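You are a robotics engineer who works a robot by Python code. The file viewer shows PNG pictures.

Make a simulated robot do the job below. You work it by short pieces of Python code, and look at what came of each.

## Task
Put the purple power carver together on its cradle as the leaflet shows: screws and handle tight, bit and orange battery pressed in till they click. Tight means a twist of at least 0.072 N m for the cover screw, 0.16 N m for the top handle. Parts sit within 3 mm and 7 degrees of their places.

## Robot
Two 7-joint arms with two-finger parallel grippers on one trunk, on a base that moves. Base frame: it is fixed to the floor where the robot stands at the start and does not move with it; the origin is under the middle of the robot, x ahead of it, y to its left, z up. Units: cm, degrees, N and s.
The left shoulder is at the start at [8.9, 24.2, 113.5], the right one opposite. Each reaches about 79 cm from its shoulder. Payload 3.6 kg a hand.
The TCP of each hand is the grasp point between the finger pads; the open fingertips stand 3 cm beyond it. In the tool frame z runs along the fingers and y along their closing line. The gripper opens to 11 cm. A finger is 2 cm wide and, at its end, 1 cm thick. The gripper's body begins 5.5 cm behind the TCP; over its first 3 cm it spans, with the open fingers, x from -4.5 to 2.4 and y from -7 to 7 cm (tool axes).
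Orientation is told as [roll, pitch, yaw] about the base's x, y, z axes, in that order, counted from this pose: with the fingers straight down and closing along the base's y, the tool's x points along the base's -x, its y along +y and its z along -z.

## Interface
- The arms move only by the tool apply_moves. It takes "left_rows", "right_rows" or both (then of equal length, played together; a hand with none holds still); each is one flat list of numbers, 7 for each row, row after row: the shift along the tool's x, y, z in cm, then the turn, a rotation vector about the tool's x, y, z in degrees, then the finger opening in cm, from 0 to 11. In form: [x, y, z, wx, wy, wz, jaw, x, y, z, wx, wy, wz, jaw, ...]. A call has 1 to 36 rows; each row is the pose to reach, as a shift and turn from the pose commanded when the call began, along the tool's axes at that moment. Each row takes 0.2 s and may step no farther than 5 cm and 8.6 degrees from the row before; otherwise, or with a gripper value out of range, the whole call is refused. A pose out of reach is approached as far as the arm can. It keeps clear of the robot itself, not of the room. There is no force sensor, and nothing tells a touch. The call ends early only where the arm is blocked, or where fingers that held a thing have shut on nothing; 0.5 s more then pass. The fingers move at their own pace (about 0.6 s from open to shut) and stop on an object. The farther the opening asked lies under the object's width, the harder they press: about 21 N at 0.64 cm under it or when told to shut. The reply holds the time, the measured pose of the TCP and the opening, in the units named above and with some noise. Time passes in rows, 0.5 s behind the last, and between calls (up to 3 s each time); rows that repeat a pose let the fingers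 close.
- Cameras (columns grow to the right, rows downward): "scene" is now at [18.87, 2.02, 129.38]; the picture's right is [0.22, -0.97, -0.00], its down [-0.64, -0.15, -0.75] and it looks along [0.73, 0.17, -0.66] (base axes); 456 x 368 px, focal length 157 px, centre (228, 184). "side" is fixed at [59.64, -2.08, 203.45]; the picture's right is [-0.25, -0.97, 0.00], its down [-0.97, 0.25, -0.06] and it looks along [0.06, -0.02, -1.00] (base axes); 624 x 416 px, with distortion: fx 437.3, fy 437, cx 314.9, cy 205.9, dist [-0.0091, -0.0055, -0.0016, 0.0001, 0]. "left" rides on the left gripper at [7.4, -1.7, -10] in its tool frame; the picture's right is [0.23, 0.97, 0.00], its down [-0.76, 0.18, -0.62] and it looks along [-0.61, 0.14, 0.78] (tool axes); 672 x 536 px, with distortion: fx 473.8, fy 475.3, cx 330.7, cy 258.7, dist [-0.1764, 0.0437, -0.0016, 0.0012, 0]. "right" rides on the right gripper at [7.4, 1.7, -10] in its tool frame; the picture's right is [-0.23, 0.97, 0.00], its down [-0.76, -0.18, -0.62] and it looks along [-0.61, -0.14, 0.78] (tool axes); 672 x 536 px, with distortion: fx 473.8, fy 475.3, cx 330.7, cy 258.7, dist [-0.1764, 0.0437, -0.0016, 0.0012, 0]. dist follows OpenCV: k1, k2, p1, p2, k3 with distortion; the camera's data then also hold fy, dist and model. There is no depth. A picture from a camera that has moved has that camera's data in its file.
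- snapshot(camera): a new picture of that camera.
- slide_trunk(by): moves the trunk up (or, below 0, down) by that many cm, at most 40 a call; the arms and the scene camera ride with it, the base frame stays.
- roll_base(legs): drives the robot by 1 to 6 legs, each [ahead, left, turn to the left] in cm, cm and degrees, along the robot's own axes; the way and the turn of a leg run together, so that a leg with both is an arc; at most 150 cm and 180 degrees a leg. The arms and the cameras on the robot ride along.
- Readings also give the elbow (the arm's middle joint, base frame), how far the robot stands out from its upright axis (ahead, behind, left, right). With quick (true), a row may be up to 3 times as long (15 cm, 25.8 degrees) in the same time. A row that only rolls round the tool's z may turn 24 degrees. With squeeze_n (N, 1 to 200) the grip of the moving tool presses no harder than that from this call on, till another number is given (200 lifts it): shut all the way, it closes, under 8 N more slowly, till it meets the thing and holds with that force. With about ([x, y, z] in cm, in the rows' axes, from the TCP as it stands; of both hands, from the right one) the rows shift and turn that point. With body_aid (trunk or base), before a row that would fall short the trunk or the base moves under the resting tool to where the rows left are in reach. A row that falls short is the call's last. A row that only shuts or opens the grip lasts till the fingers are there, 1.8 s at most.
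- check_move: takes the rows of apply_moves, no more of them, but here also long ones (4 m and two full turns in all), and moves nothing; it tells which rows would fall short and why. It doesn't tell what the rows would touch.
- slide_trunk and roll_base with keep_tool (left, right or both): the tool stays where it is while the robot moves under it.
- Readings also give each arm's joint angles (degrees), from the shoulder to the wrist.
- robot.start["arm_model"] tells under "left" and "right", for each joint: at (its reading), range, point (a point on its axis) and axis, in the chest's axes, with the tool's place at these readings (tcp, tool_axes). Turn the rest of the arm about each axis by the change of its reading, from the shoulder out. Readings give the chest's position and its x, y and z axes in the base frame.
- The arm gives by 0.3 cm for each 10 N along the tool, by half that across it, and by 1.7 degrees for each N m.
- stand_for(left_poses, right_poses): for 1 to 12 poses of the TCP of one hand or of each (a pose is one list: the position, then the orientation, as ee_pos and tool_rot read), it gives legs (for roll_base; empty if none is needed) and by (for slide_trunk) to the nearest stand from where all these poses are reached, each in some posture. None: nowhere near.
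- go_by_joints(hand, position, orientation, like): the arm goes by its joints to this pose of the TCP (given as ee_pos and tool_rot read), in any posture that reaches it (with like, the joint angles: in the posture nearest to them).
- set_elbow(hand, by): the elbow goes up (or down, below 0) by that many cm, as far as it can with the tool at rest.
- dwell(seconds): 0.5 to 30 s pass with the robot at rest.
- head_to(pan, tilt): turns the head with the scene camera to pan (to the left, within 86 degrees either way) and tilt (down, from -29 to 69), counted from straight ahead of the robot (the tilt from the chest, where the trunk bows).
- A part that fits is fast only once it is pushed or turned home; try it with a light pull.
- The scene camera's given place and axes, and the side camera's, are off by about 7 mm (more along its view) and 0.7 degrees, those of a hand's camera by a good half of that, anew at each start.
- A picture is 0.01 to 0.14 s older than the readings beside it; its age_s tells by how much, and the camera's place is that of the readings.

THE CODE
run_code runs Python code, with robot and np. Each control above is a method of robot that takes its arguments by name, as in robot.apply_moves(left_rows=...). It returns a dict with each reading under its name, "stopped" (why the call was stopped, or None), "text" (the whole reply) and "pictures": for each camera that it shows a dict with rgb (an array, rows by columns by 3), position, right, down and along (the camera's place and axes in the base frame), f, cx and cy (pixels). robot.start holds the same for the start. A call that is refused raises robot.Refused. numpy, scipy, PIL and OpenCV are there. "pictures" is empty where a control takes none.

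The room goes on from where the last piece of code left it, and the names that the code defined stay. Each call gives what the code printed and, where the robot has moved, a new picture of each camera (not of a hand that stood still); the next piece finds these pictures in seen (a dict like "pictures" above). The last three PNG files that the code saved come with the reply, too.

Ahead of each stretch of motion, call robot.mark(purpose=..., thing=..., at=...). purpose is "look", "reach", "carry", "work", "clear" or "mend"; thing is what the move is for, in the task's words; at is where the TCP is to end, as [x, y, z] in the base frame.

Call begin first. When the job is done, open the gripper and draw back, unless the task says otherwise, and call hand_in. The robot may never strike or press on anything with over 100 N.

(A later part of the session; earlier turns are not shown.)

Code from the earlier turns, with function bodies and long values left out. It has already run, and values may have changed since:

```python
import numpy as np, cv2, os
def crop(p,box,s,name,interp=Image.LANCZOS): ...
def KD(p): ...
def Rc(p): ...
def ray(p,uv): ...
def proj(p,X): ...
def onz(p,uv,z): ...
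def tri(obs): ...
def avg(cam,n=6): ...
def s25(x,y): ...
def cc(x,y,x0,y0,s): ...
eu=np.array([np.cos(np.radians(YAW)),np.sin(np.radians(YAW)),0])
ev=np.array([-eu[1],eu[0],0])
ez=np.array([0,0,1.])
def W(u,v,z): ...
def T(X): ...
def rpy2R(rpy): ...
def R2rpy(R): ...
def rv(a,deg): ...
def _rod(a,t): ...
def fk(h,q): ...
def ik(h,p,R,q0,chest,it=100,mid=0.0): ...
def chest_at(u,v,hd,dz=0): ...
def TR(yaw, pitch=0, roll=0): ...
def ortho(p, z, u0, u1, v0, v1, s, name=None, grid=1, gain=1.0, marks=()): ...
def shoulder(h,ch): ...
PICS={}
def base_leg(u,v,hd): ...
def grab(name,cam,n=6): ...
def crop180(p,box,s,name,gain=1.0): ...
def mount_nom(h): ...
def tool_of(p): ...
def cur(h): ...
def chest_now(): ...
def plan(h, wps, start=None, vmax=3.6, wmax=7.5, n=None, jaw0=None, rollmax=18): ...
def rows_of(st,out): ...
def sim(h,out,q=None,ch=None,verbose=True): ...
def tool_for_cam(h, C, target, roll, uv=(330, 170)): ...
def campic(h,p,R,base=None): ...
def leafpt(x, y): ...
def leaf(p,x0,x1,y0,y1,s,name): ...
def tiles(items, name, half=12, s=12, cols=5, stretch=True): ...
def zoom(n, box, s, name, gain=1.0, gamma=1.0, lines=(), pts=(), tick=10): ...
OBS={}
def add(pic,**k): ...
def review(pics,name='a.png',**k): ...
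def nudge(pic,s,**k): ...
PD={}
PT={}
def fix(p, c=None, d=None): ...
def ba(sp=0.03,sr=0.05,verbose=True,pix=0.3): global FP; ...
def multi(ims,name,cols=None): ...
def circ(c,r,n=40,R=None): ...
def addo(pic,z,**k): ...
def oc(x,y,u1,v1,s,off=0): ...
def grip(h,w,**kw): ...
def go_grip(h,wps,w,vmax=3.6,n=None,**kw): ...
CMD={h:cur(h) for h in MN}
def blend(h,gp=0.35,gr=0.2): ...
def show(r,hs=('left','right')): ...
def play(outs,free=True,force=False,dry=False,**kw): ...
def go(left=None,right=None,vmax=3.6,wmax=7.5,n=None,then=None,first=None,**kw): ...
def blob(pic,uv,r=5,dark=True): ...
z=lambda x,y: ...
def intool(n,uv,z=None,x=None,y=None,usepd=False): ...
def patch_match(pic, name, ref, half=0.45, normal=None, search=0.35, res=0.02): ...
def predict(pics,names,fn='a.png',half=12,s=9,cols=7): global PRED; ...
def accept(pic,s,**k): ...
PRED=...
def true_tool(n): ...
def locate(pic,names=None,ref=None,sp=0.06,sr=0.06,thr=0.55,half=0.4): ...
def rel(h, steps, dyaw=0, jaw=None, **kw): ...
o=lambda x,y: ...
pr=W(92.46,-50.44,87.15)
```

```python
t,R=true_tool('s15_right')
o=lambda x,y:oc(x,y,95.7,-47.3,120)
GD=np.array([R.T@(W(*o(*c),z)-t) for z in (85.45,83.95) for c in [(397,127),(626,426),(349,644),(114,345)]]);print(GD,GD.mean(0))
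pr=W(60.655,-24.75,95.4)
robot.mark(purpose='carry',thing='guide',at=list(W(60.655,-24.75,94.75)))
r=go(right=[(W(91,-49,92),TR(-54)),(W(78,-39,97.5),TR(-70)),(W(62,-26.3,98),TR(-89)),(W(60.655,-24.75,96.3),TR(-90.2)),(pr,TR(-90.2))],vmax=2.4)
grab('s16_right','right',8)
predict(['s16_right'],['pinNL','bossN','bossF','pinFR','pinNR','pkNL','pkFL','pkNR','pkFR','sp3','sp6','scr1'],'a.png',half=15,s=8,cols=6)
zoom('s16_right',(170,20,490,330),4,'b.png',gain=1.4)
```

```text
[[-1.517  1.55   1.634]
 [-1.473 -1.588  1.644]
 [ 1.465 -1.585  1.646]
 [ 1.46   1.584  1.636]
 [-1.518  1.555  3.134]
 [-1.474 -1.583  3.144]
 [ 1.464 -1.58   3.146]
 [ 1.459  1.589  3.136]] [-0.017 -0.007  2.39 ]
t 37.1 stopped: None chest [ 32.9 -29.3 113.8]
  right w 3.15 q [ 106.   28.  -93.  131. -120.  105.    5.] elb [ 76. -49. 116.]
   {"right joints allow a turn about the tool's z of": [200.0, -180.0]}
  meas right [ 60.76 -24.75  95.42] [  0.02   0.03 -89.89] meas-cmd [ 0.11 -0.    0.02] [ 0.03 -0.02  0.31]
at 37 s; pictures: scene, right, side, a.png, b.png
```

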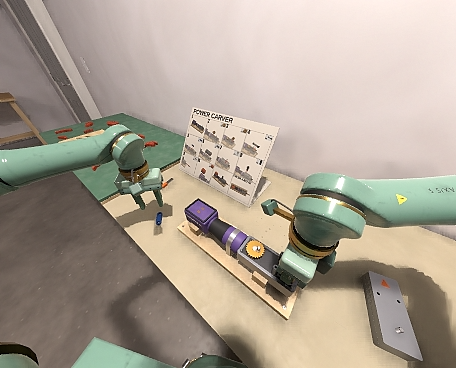

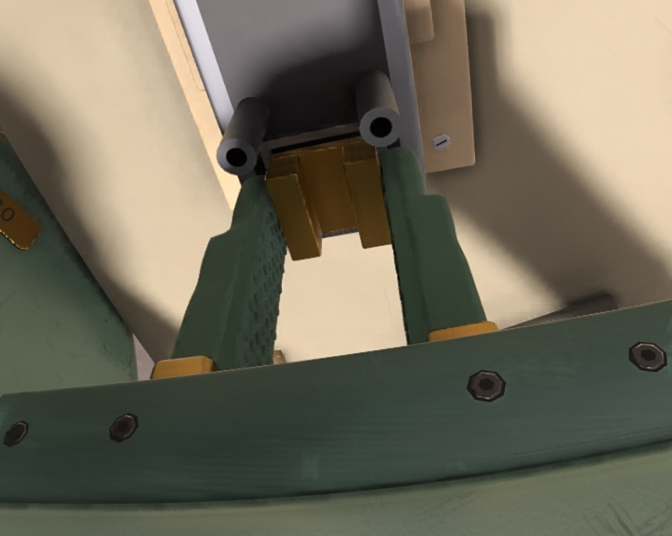

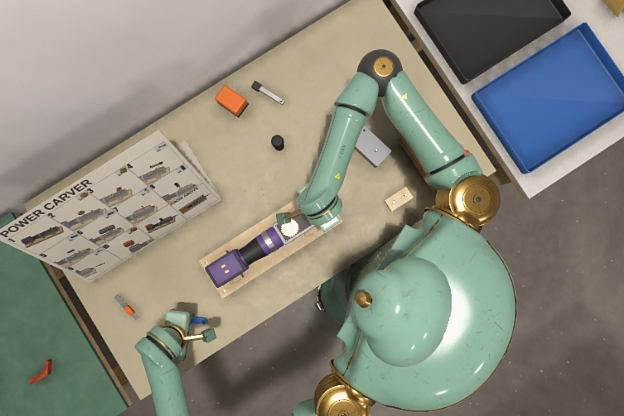

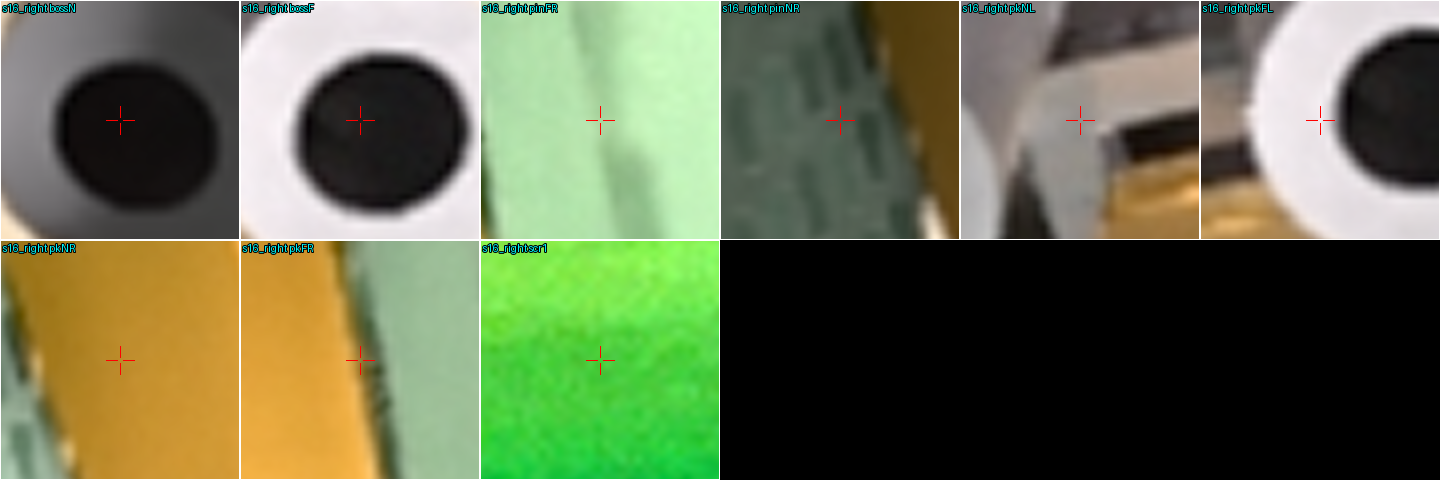

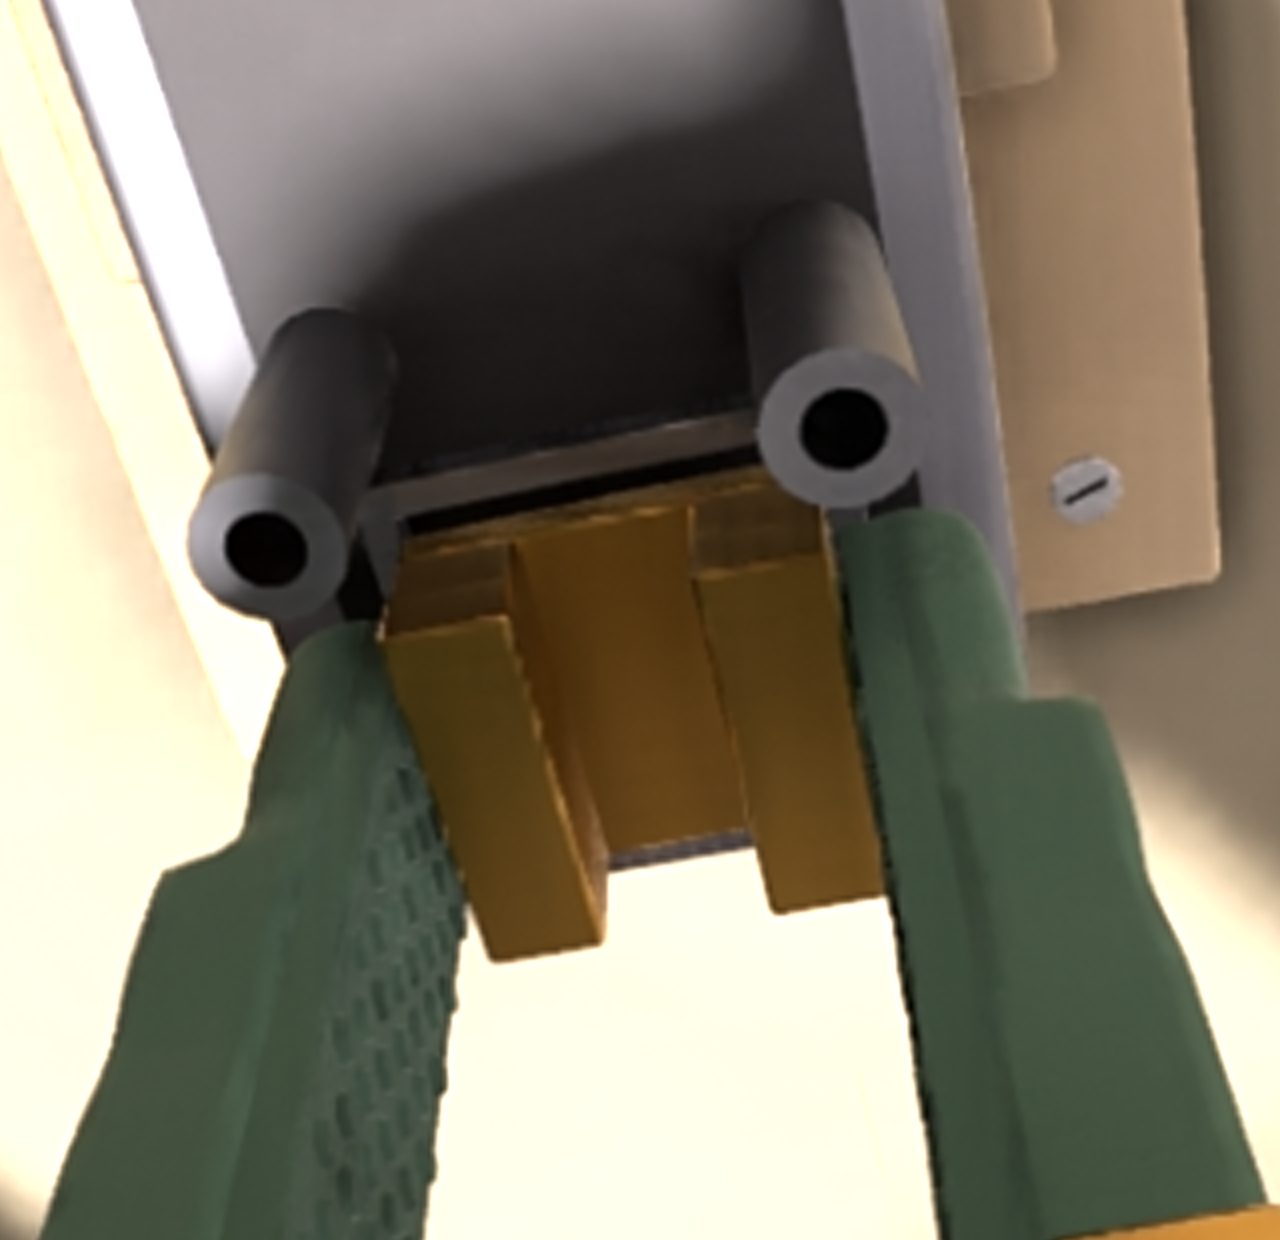

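```python
def hole(pic,name,r=0.26):
    # centre of a dark round hole in a level face, found in the straightened view
    X=PT[name]; res=0.01; g=np.arange(-r-.35,r+.35,res); U,V=np.meshgrid(g,g,indexing='ij'); q=fix(pic)
    m=proj(q,X+U[...,None]*eu+V[...,None]*ev).astype(np.float32)
    w=cv2.remap(np.log(np.asarray(PICS[pic]['rgb'],np.float32).mean(2)+20),m[...,0],m[...,1],cv2.INTER_CUBIC)
    k=np.arange(-r-.08,r+.08+1e-9,res); rr=np.hypot(*np.meshgrid(k,k)); tm=np.clip((rr-r)/.04,-1,1)*(rr<r+.08); tm=(tm-tm[rr<r+.08].mean()*(rr<r+.08)).astype(np.float32)
    c=cv2.matchTemplate(w,tm,cv2.TM_CCORR); i,j=np.unravel_index(c.argmax(),c.shape); h=(len(k)-1)/2*res
    OBS[(pic,name)]=proj(q,X+(g[i]+h)*eu+(g[j]+h)*ev)
hole('s16_right','bossN');hole('s16_right','bossF'); print([(OBS[('s16_right',k)]-PRED[('s16_right',k)])*8 for k in ['bossN','bossF']])
accept('s16_right',8,pkNL=(19,13))
add('s13_right',csFR=cc(1036,771,150,0,4),cFR=cc(1131,826,150,0,4)); add('s16_right',csFR=cc(1087,490,170,20,4)); add('s0_side',csFR=s25(793,479))
t,R=locate('s16_right')
pk=np.array([W(u,v,91.75) for u,v in [(59,-23.22),(62.31,-23.23),(62.3,-26.33),(58.99,-26.32),(59,-23.22)]])
G=t+GD@R.T; print(T(G.mean(0)))
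zoom('s16_right',(220,90,440,280),5,'b.png',gain=1.6,lines=[pk,(G[[0,1,2,3,0]],1),(G[[4,5,6,7,4]],2)])
```

```text
[array([15.911, 17.225]), array([22.568, 14.114])]
  located s16_right [ 60.705 -24.715  95.356] [  0.     0.04 -89.93] res {'bossN': 0.3, 'bossF': 0.2, 'pkNL': 0.4}
[ 60.697 -24.73   92.966]
at 37 s; pictures: b.png
```

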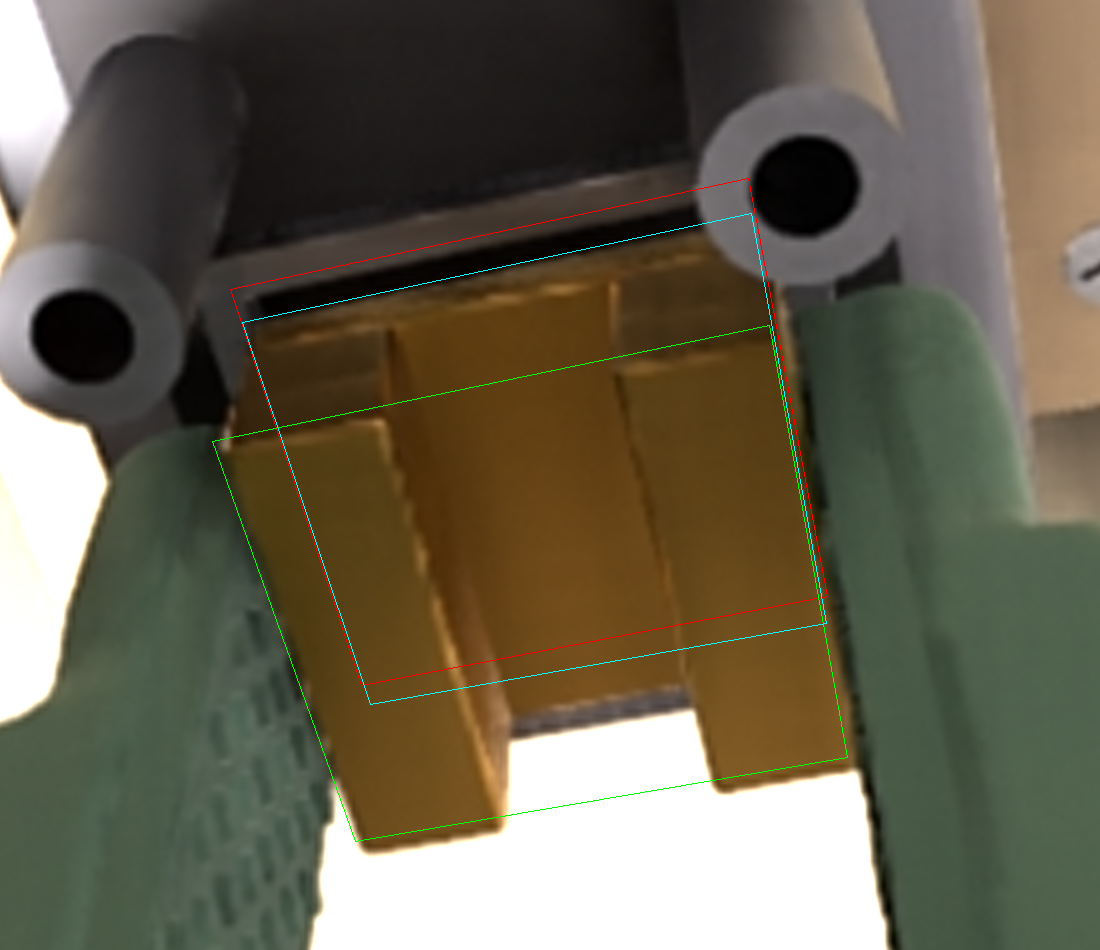

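```python
_zoom=zoom
def zoom(n,*a,**k): return _zoom(fix(n) if isinstance(n,str) else n,*a,**k)
r=rel('right',[(-.04,-.04,-.2),(-.04,-.04,-.4),(-.04,-.04,-.55),(-.04,-.04,-.68)],dyaw=-0.2)
grab('s17_right','right',8); hole('s17_right','bossN');hole('s17_right','bossF')
t,R=locate('s17_right'); G=t+GD@R.T; print(T(G.mean(0)))
zoom('s17_right',(220,90,440,280),5,'b.png',gain=1.8,lines=[pk,(G[[0,1,2,3,0]],1)])
```

```text
t 38.2 stopped: None chest [ 32.9 -29.3 113.9]
  right w 3.15 q [ 106.   28.  -93.  131. -121.  105.    6.] elb [ 76. -49. 115.]
   {"right joints allow a turn about the tool's z of": [200.0, -180.0]}
  meas right [ 60.68 -24.74  94.78] [  0.08  -0.08 -90.36] meas-cmd [0.03 0.06 0.05] [-0.08 -0.08 -0.02]
  located s17_right [ 60.632 -24.822  94.786] [  0.08  -0.09 -90.36] res {'bossN': 0.1, 'bossF': 0.1}
[ 60.628 -24.842  92.396]
at 38 s; pictures: scene, right, side, b.png
```

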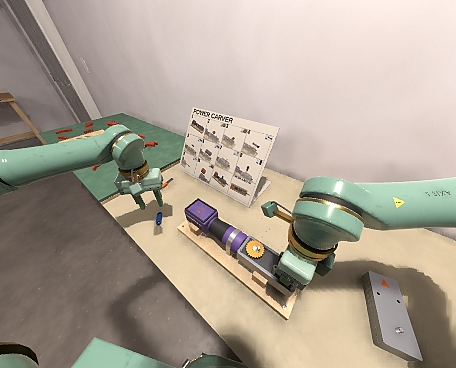

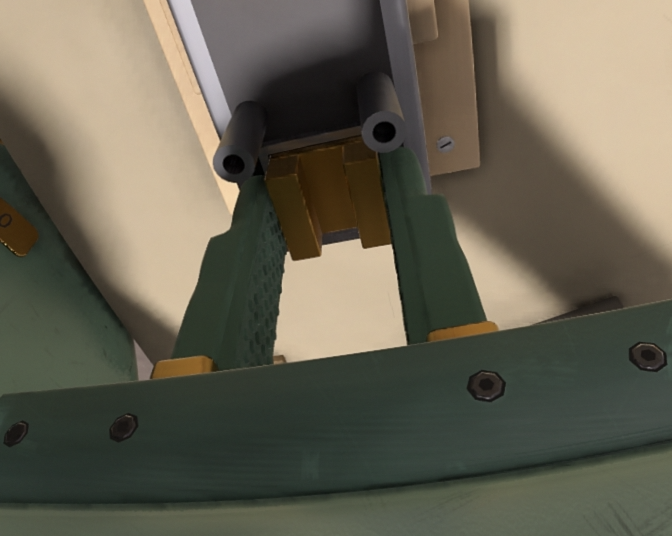

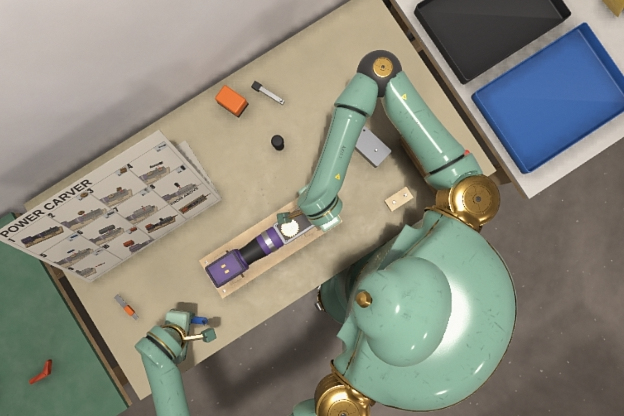

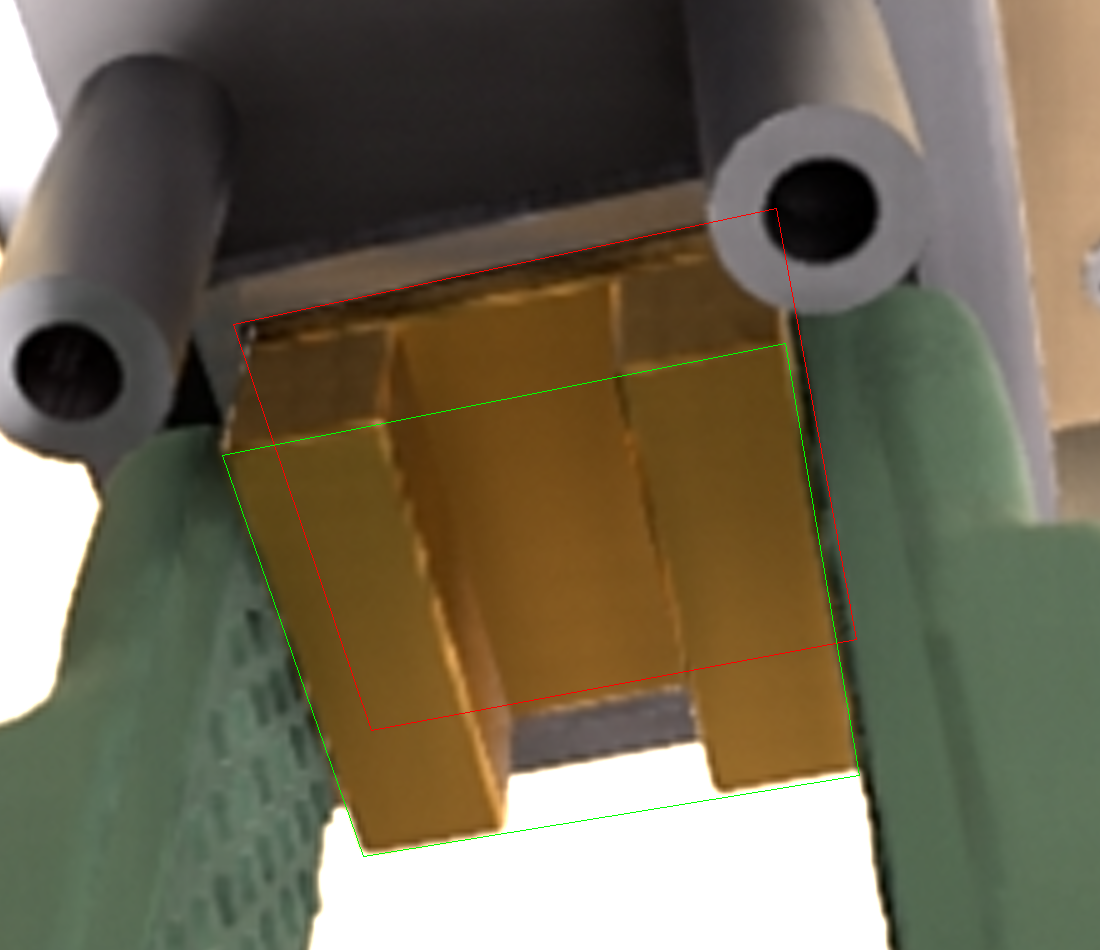

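```python
p,R=CMD['right']; p2=p+W(.02,.07,-.03)
r=play({'right':[(p2,R,0),(p2,R,0),(p2,R,4.1)]},free=False)
grab('s18_right','right',8); hole('s18_right','bossN');hole('s18_right','bossF')
t,R=locate('s18_right')
def rect(cu,cv,z,du,dv,hd=0): 
    M=rv(ez,hd); return np.array([W(cu,cv,z)+M@W(a*du/2,b*dv/2,0) for a,b in [(1,1),(1,-1),(-1,-1),(-1,1),(1,1)]])
zoom('s18_right',(220,90,440,280),5,'b.png',gain=1.8,lines=[pk,(rect(60.655,-24.77,92.87,3.19,2.97),1)])
```

```text
t 39.0 stopped: None chest [ 32.9 -29.2 113.8]
  right w 4.07 q [ 106.   28.  -93.  131. -121.  105.    6.] elb [ 76. -49. 115.]
   {"right joints allow a turn about the tool's z of": [200.0, -180.0]}
  meas right [ 60.53 -24.64  94.61] [  0.01   0.03 -90.38] meas-cmd [-0.14  0.08 -0.09] [ 0.02 -0.01 -0.04]
  located s18_right [ 60.621 -24.681  94.63 ] [  0.02   0.02 -90.37] res {'bossN': 0.0, 'bossF': 0.1}
at 39 s; pictures: scene, right, side, b.png
```

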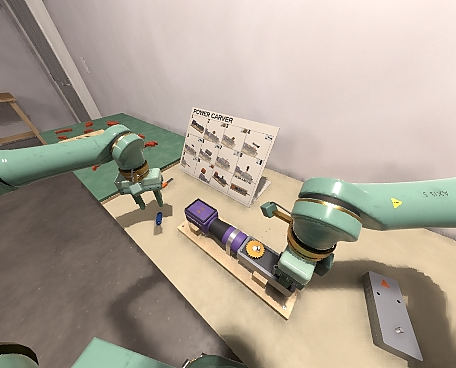

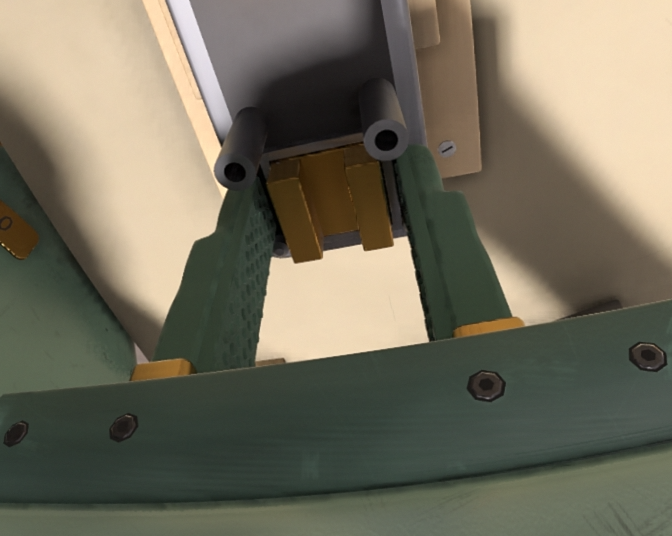

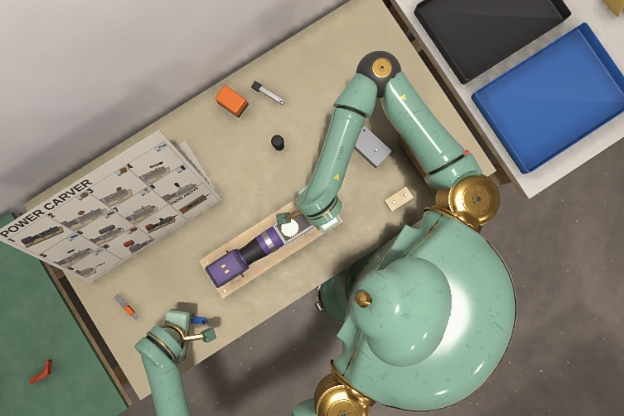

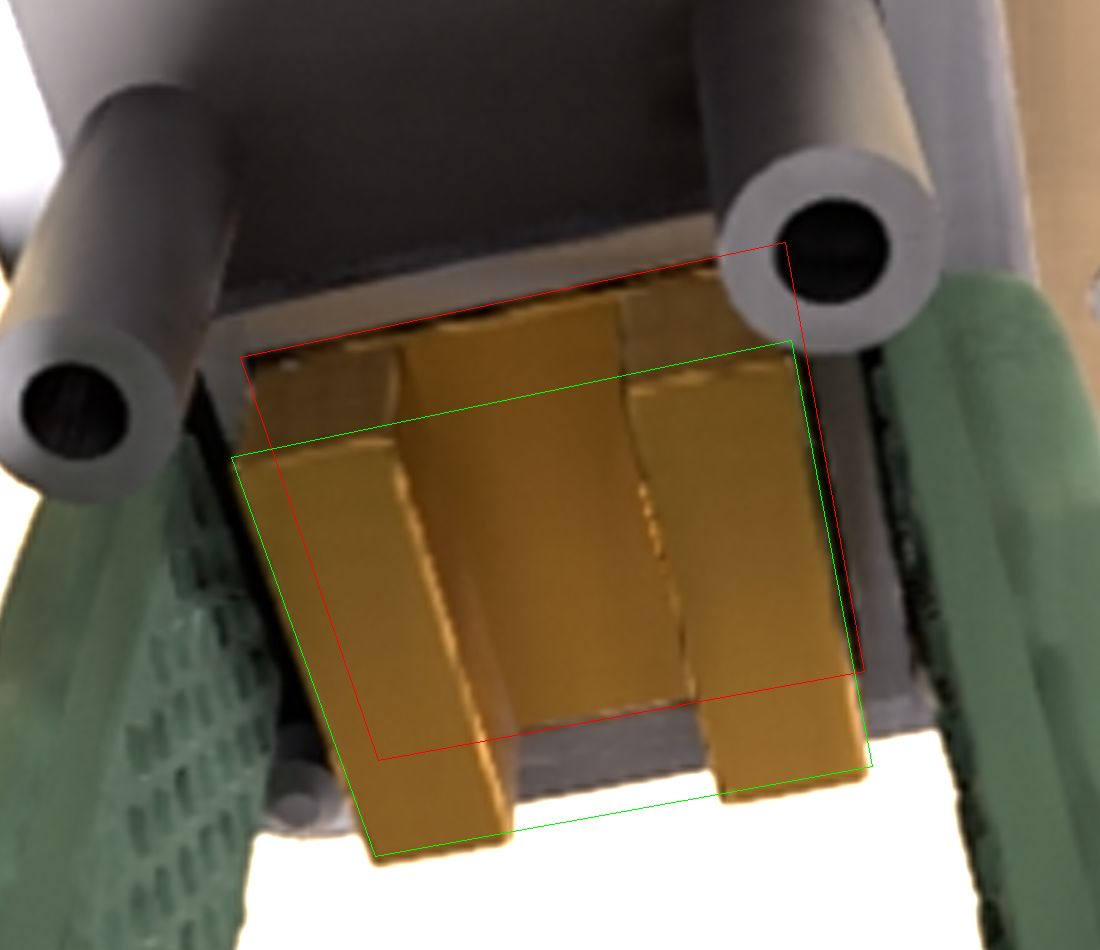

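```python
multi([ortho(fix(n),85.1,89.5,101.5,-34.5,-26.5,80,gain=1.3) for n in ['s1_right','s2_right']],'a.png',2)
multi([zoom('s2_right',(210,280,370,355),9,None,gamma=.7),zoom('s1_right',(205,235,300,330),8,None,gamma=.7)],'b.png',1)
```

```text
at 39 s; pictures: a.png, b.png
```

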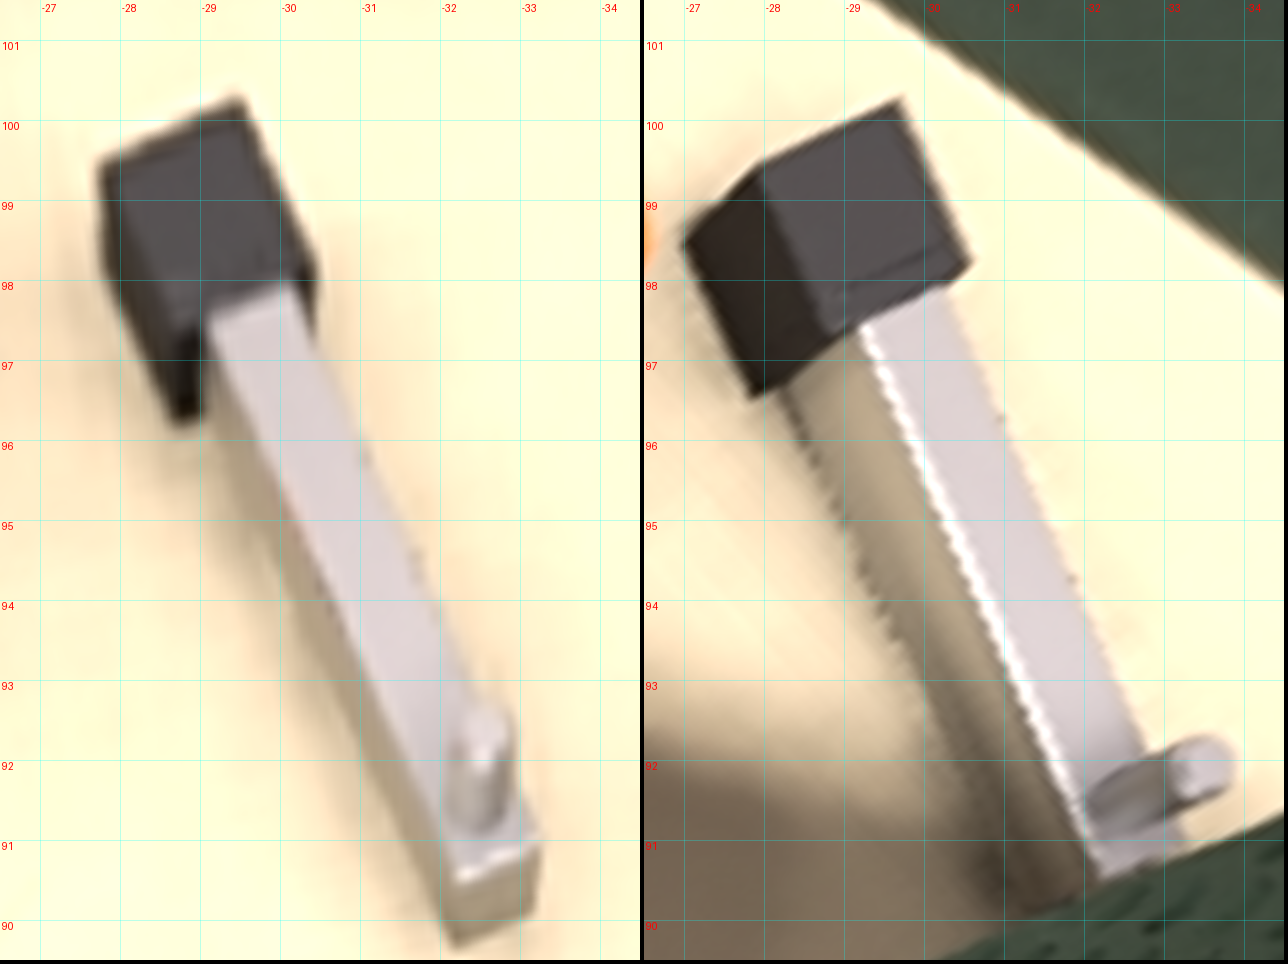

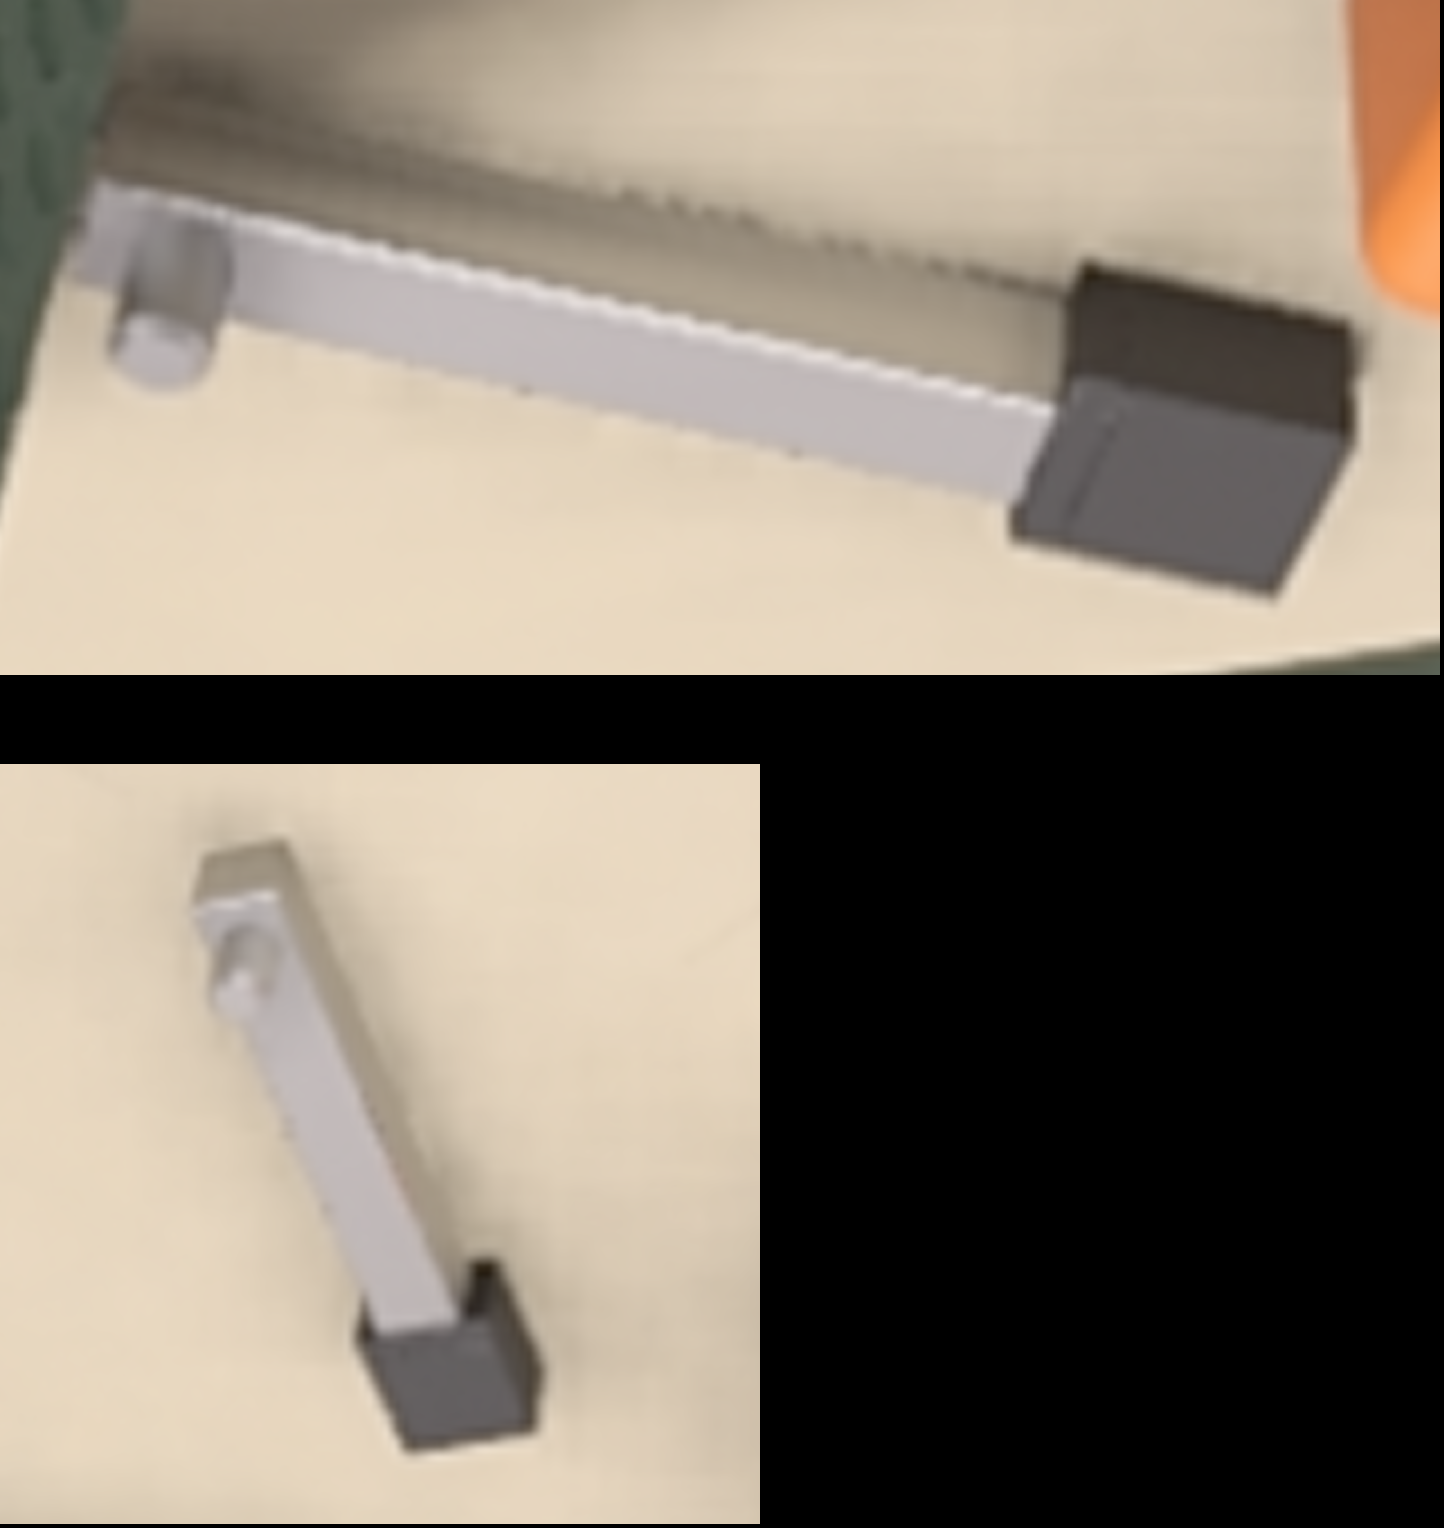

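```python
def tipat(X,R,d=3.0): return np.array(X)-d*R[:,2]
for tilt in [8,12,15,18]:
    Rg=TR(24,tilt); pg=tipat(W(98.65,-29.12,83.95+np.sin(np.radians(tilt))+0.02),Rg)
    print(tilt,T(pg))
    go(right=[(W(60.7,-24.9,98.5),TR(-90)),(W(76,-28,101),TR(-35,5)),(pg+W(-2,-1,8),TR(19,tilt)),(pg+2.2*ez,Rg)],dry=True)
```

```text
8 [ 98.269 -29.29   87.08 ]
19 rows; right hand would fall short: row 19 (row 19: joint 7 at its end (1 is at the shoulder); short by 0.3 cm and 0.0 degrees; another posture of the arm reaches the last pose; with body_aid the robot looks for a place from which the rows are in reach)
  sim right [ 111.   28. -124.   59.  -91.   74. -170.] err 1.29 elbow [ 76. -50. 117.] min elbow z 116
12 [ 98.08  -29.374  87.112]
20 rows; every row is in reach
  sim right [ 106.   33. -111.   66. -107.   77. -168.] err 0.0 elbow [ 76. -52. 115.] min elbow z 115
15 [ 97.941 -29.436  87.127]
20 rows; every row is in reach
  sim right [ 106.   35. -111.   70. -110.   74. -164.] err 0.0 elbow [ 76. -53. 115.] min elbow z 115
18 [ 97.803 -29.497  87.132]
20 rows; every row is in reach
  sim right [ 106.   37. -111.   74. -112.   70. -159.] err 0.0 elbow [ 76. -54. 115.] min elbow z 115
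at 39 s; pictures: scene, side
```

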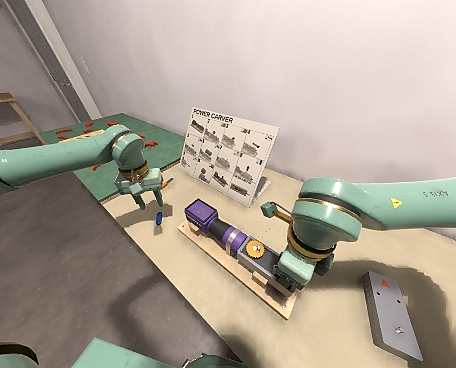

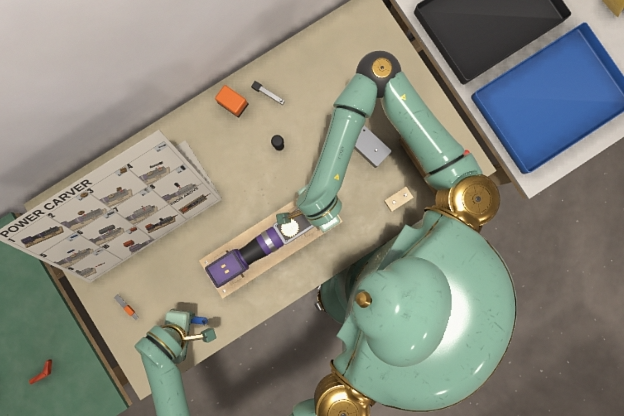

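```python
tilt=12;Rg=TR(24,tilt); pg=tipat(W(98.65,-29.12,83.95+np.sin(np.radians(tilt))+0.0),Rg)
robot.mark(purpose='reach',thing='ram',at=list(pg))
r=go(right=[(W(60.7,-24.9,98.5),TR(-90)),(W(76,-29,101),TR(-35,5)),(pg+W(-3,-1.3,6),TR(22,tilt),3.8)])
grab('s19_right','right',8)
multi([ortho(fix('s19_right'),z,89.5,101.5,-34.5,-26.5,90,gain=1.1) for z in [85.25,83.95]],'a.png',2)
predict(['s19_right'],['rpin','rhFL','rhFR','batNL'],'b.png',half=15,s=9,cols=4)
```

```text
t 43.1 stopped: None chest [ 32.9 -29.2 113.8]
  right w 3.78 q [ 113.   40. -112.   80. -110.   81. -161.] elb [ 75. -56. 118.]
   {"right joints allow a turn about the tool's z of": [360.0, -10.0]}
  meas right [ 95.15 -30.82  93.25] [  0.09 -12.14  22.05] meas-cmd [ 0.07 -0.15  0.16] [ 0.13 -0.09  0.06]
at 43 s; pictures: scene, right, side, a.png, b.png
```

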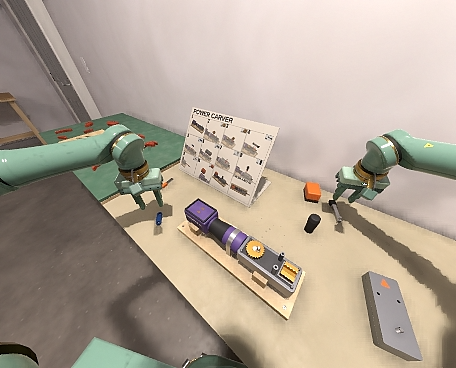

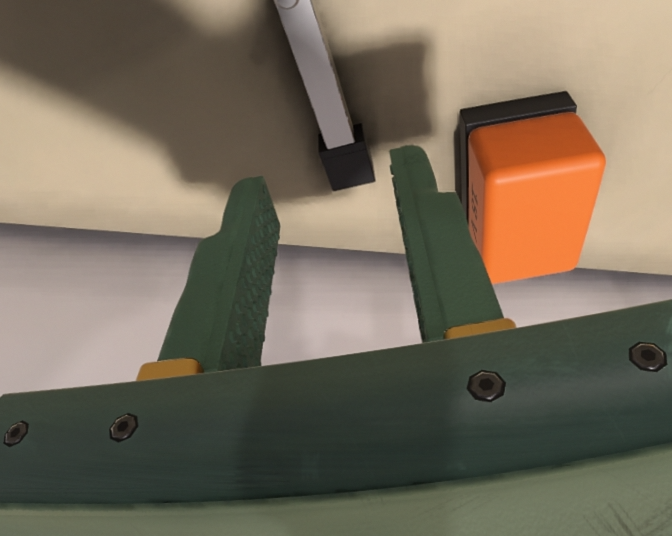

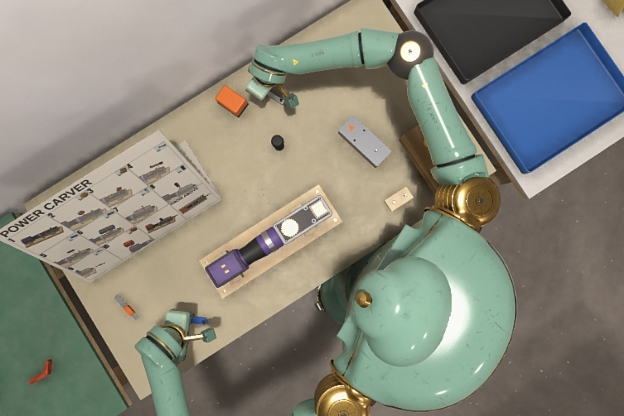

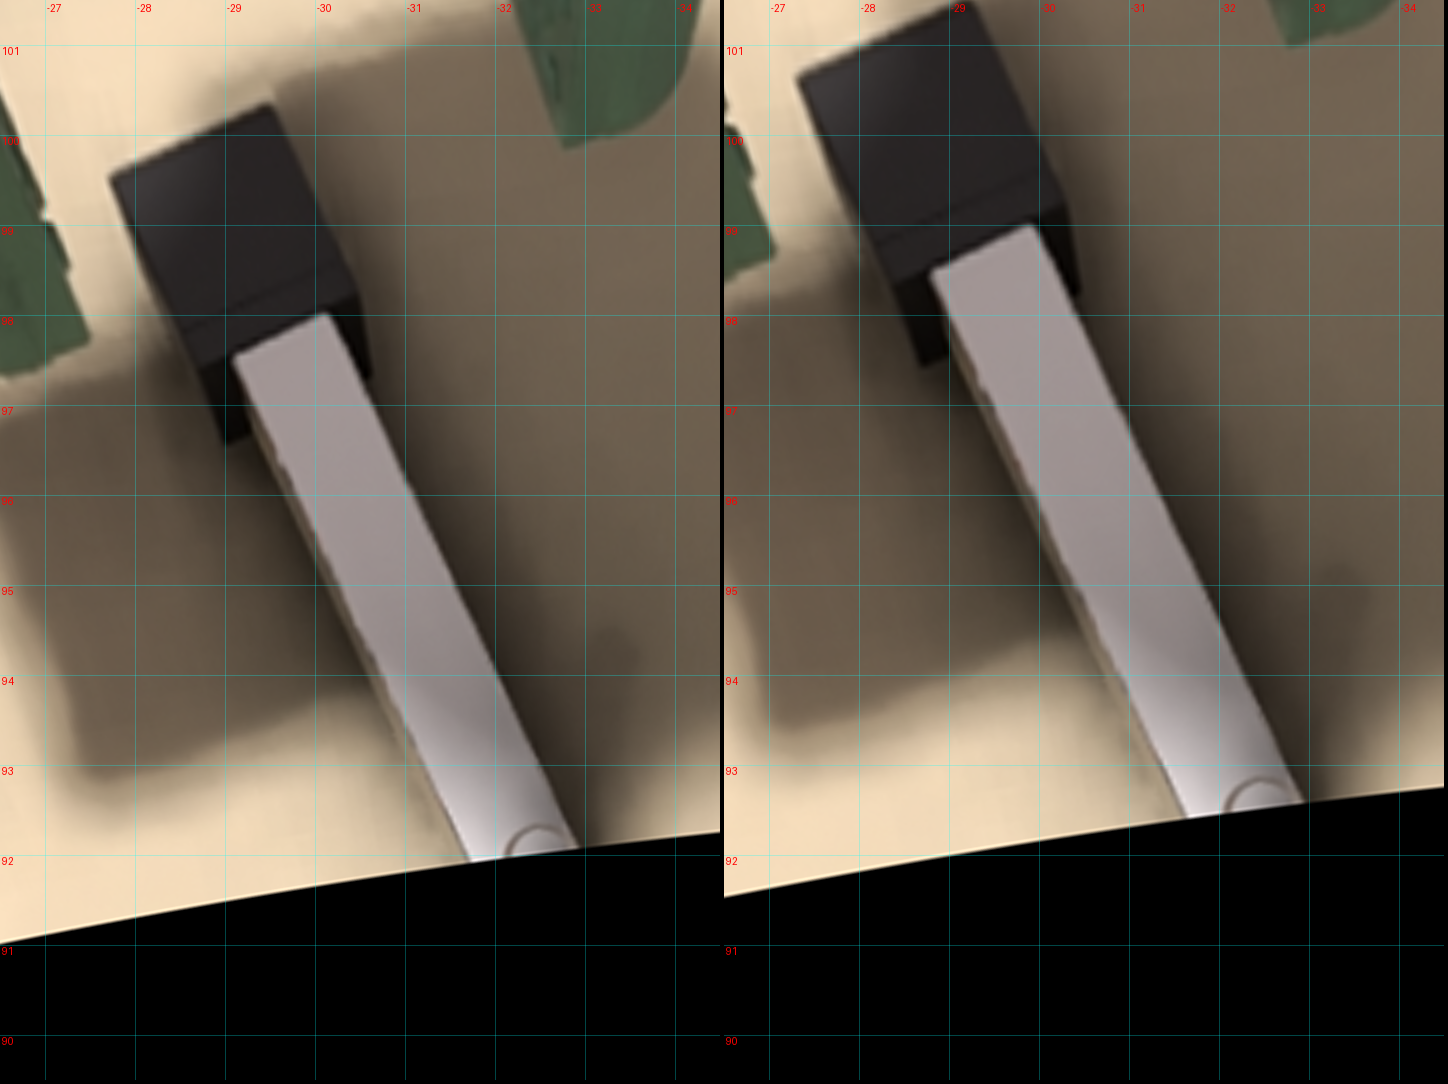

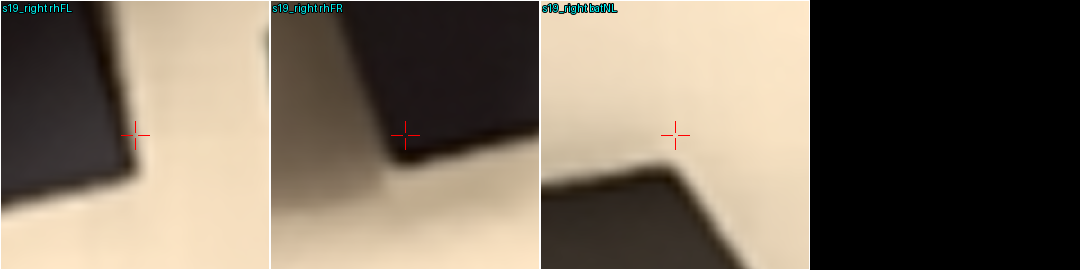

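```python
accept('s19_right',9,rhFL=(4,44),rhFR=(-7,34),batNL=(-5,26))
o=lambda x,y:oc(x,y,101.5,-26.5,90)
addo('s19_right',85.25,rhNL=o(198,369),rhNR=o(359,294),rsL=o(232,356),rsR=o(329,312))
o=lambda x,y:oc(x,y,101.5,-26.5,90,724)
addo('s19_right',83.95,rbNL=o(921,368))
add('s2_right',rbNL=cc(1083,258,210,280,9),rhNR=cc(1008,541,210,280,9))
ba(sp=0.07,sr=0.06,verbose=['rhFL','rhFR','rhNR','rbNL','rpin','batNL','sp3','bossF']); print(PD['s19_right'])
t,R=true_tool('s19_right'); print(T(t),T(CMD['right'][0]))
multi([ortho(fix('s19_right'),z,89.5,101.5,-34.5,-26.5,90,gain=1.1) for z in [85.3,83.95]],'a.png',2)
```

```text
cost 135.04048902329538 n 219 finger [0.966 3.    0.099] [0.006 0.049 0.012]
left [-0.112  0.426 -0.259 -0.168 -0.382 -0.344] [0.029 0.043 0.057 0.107 0.093 0.075]
right [ 0.001 -0.159  0.047 -0.467  0.027 -0.38 ] [0.023 0.037 0.055 0.081 0.077 0.053]
side [0.106 0.14  0.838 0.114 0.058 0.35 ] [0.39  0.372 0.168 0.183 0.192 0.083]
big {('s0_right', 'pinNR'): array([-0.3,  1.1]), ('s0_left', 'Af'): array([0.1, 0.8]), ('s3_right', 'Bn'): array([1.1, 0.2]), ('s3_left', 'Bf'): array([-0.2, -0.8])}
batNL [ 94.11 -20.23  83.98] [0.04 0.04 0.09]
bossF [ 62.54 -22.08  94.42] [0.02 0.03 0.07]
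rbNL [ 97.27 -28.69  83.96] [0.06 0.04 0.09]
rhFL [ 99.28 -27.75  85.34] [0.06 0.04 0.09]
rhFR [100.12 -29.5   85.32] [0.07 0.04 0.09]
rhNR [ 98.08 -30.49  85.27] [0.06 0.04 0.09]
rpin [ 91.47 -32.45  86.18] [0.06 0.04 0.09]
sp3 [ 74.67 -19.85  83.99] [0.03 0.03 0.07]
[ 0.023 -0.12   0.027  0.03   0.002  0.013]
[ 95.085 -30.803  93.135] [ 95.104 -30.726  93.147]
at 43 s; pictures: a.png
```

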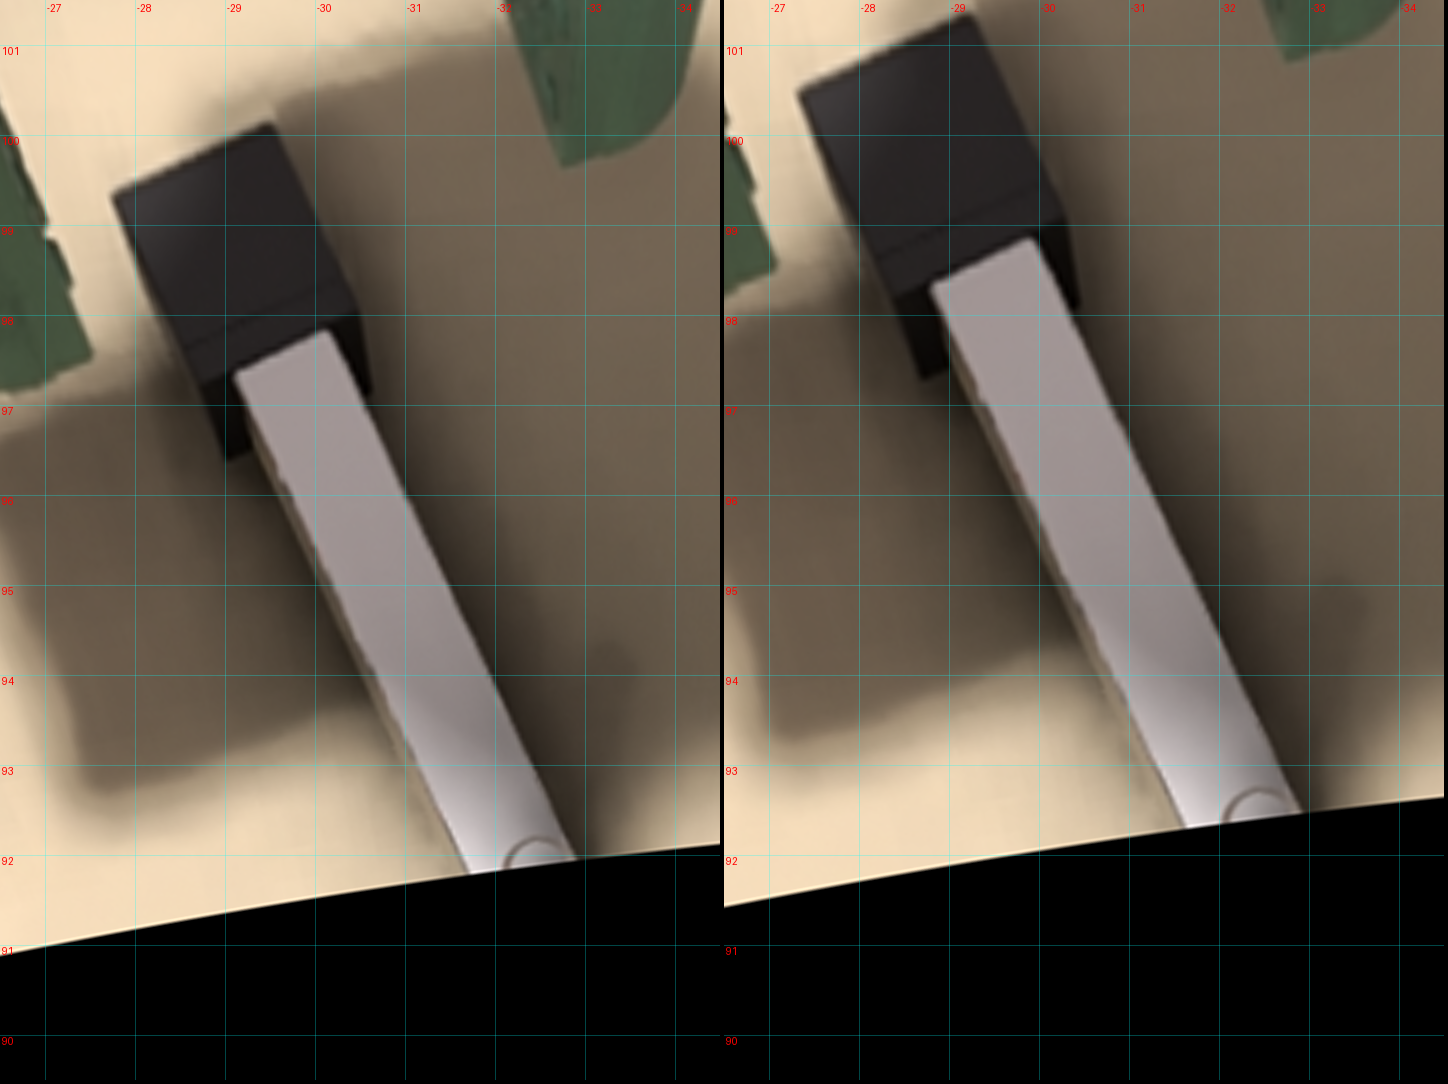

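```python
Rg=TR(25.1,12); pg=tipat(W(98.75,-29.05,83.97+np.sin(np.radians(12))-0.05),Rg)
r=go(right=[(pg+W(-.2,-.1,2.2),Rg),(pg,Rg)],vmax=2,then={'right':0})
grab('s20_right','right',8)
predict(['s20_right'],['rhFL','rhFR','rhNR','rbNL','batNL'],'b.png',half=15,s=9,cols=5)
zoom('s20_right',(220,0,460,290),4,'a.png',gain=1.5)
```

```text
t 45.0 stopped: None chest [ 32.9 -29.3 113.8]
  right w 1.96 q [ 103.   33. -110.   64. -107.   75. -169.] elb [ 76. -52. 113.]
   {"right joints allow a turn about the tool's z of": [360.0, 0.0]}
  meas right [ 98.13 -29.3   87.13] [  0.07 -11.83  25.2 ] meas-cmd [-0.06  0.01  0.07] [-0.01  0.19  0.11]
at 45 s; pictures: scene, right, side, b.png, a.png
```

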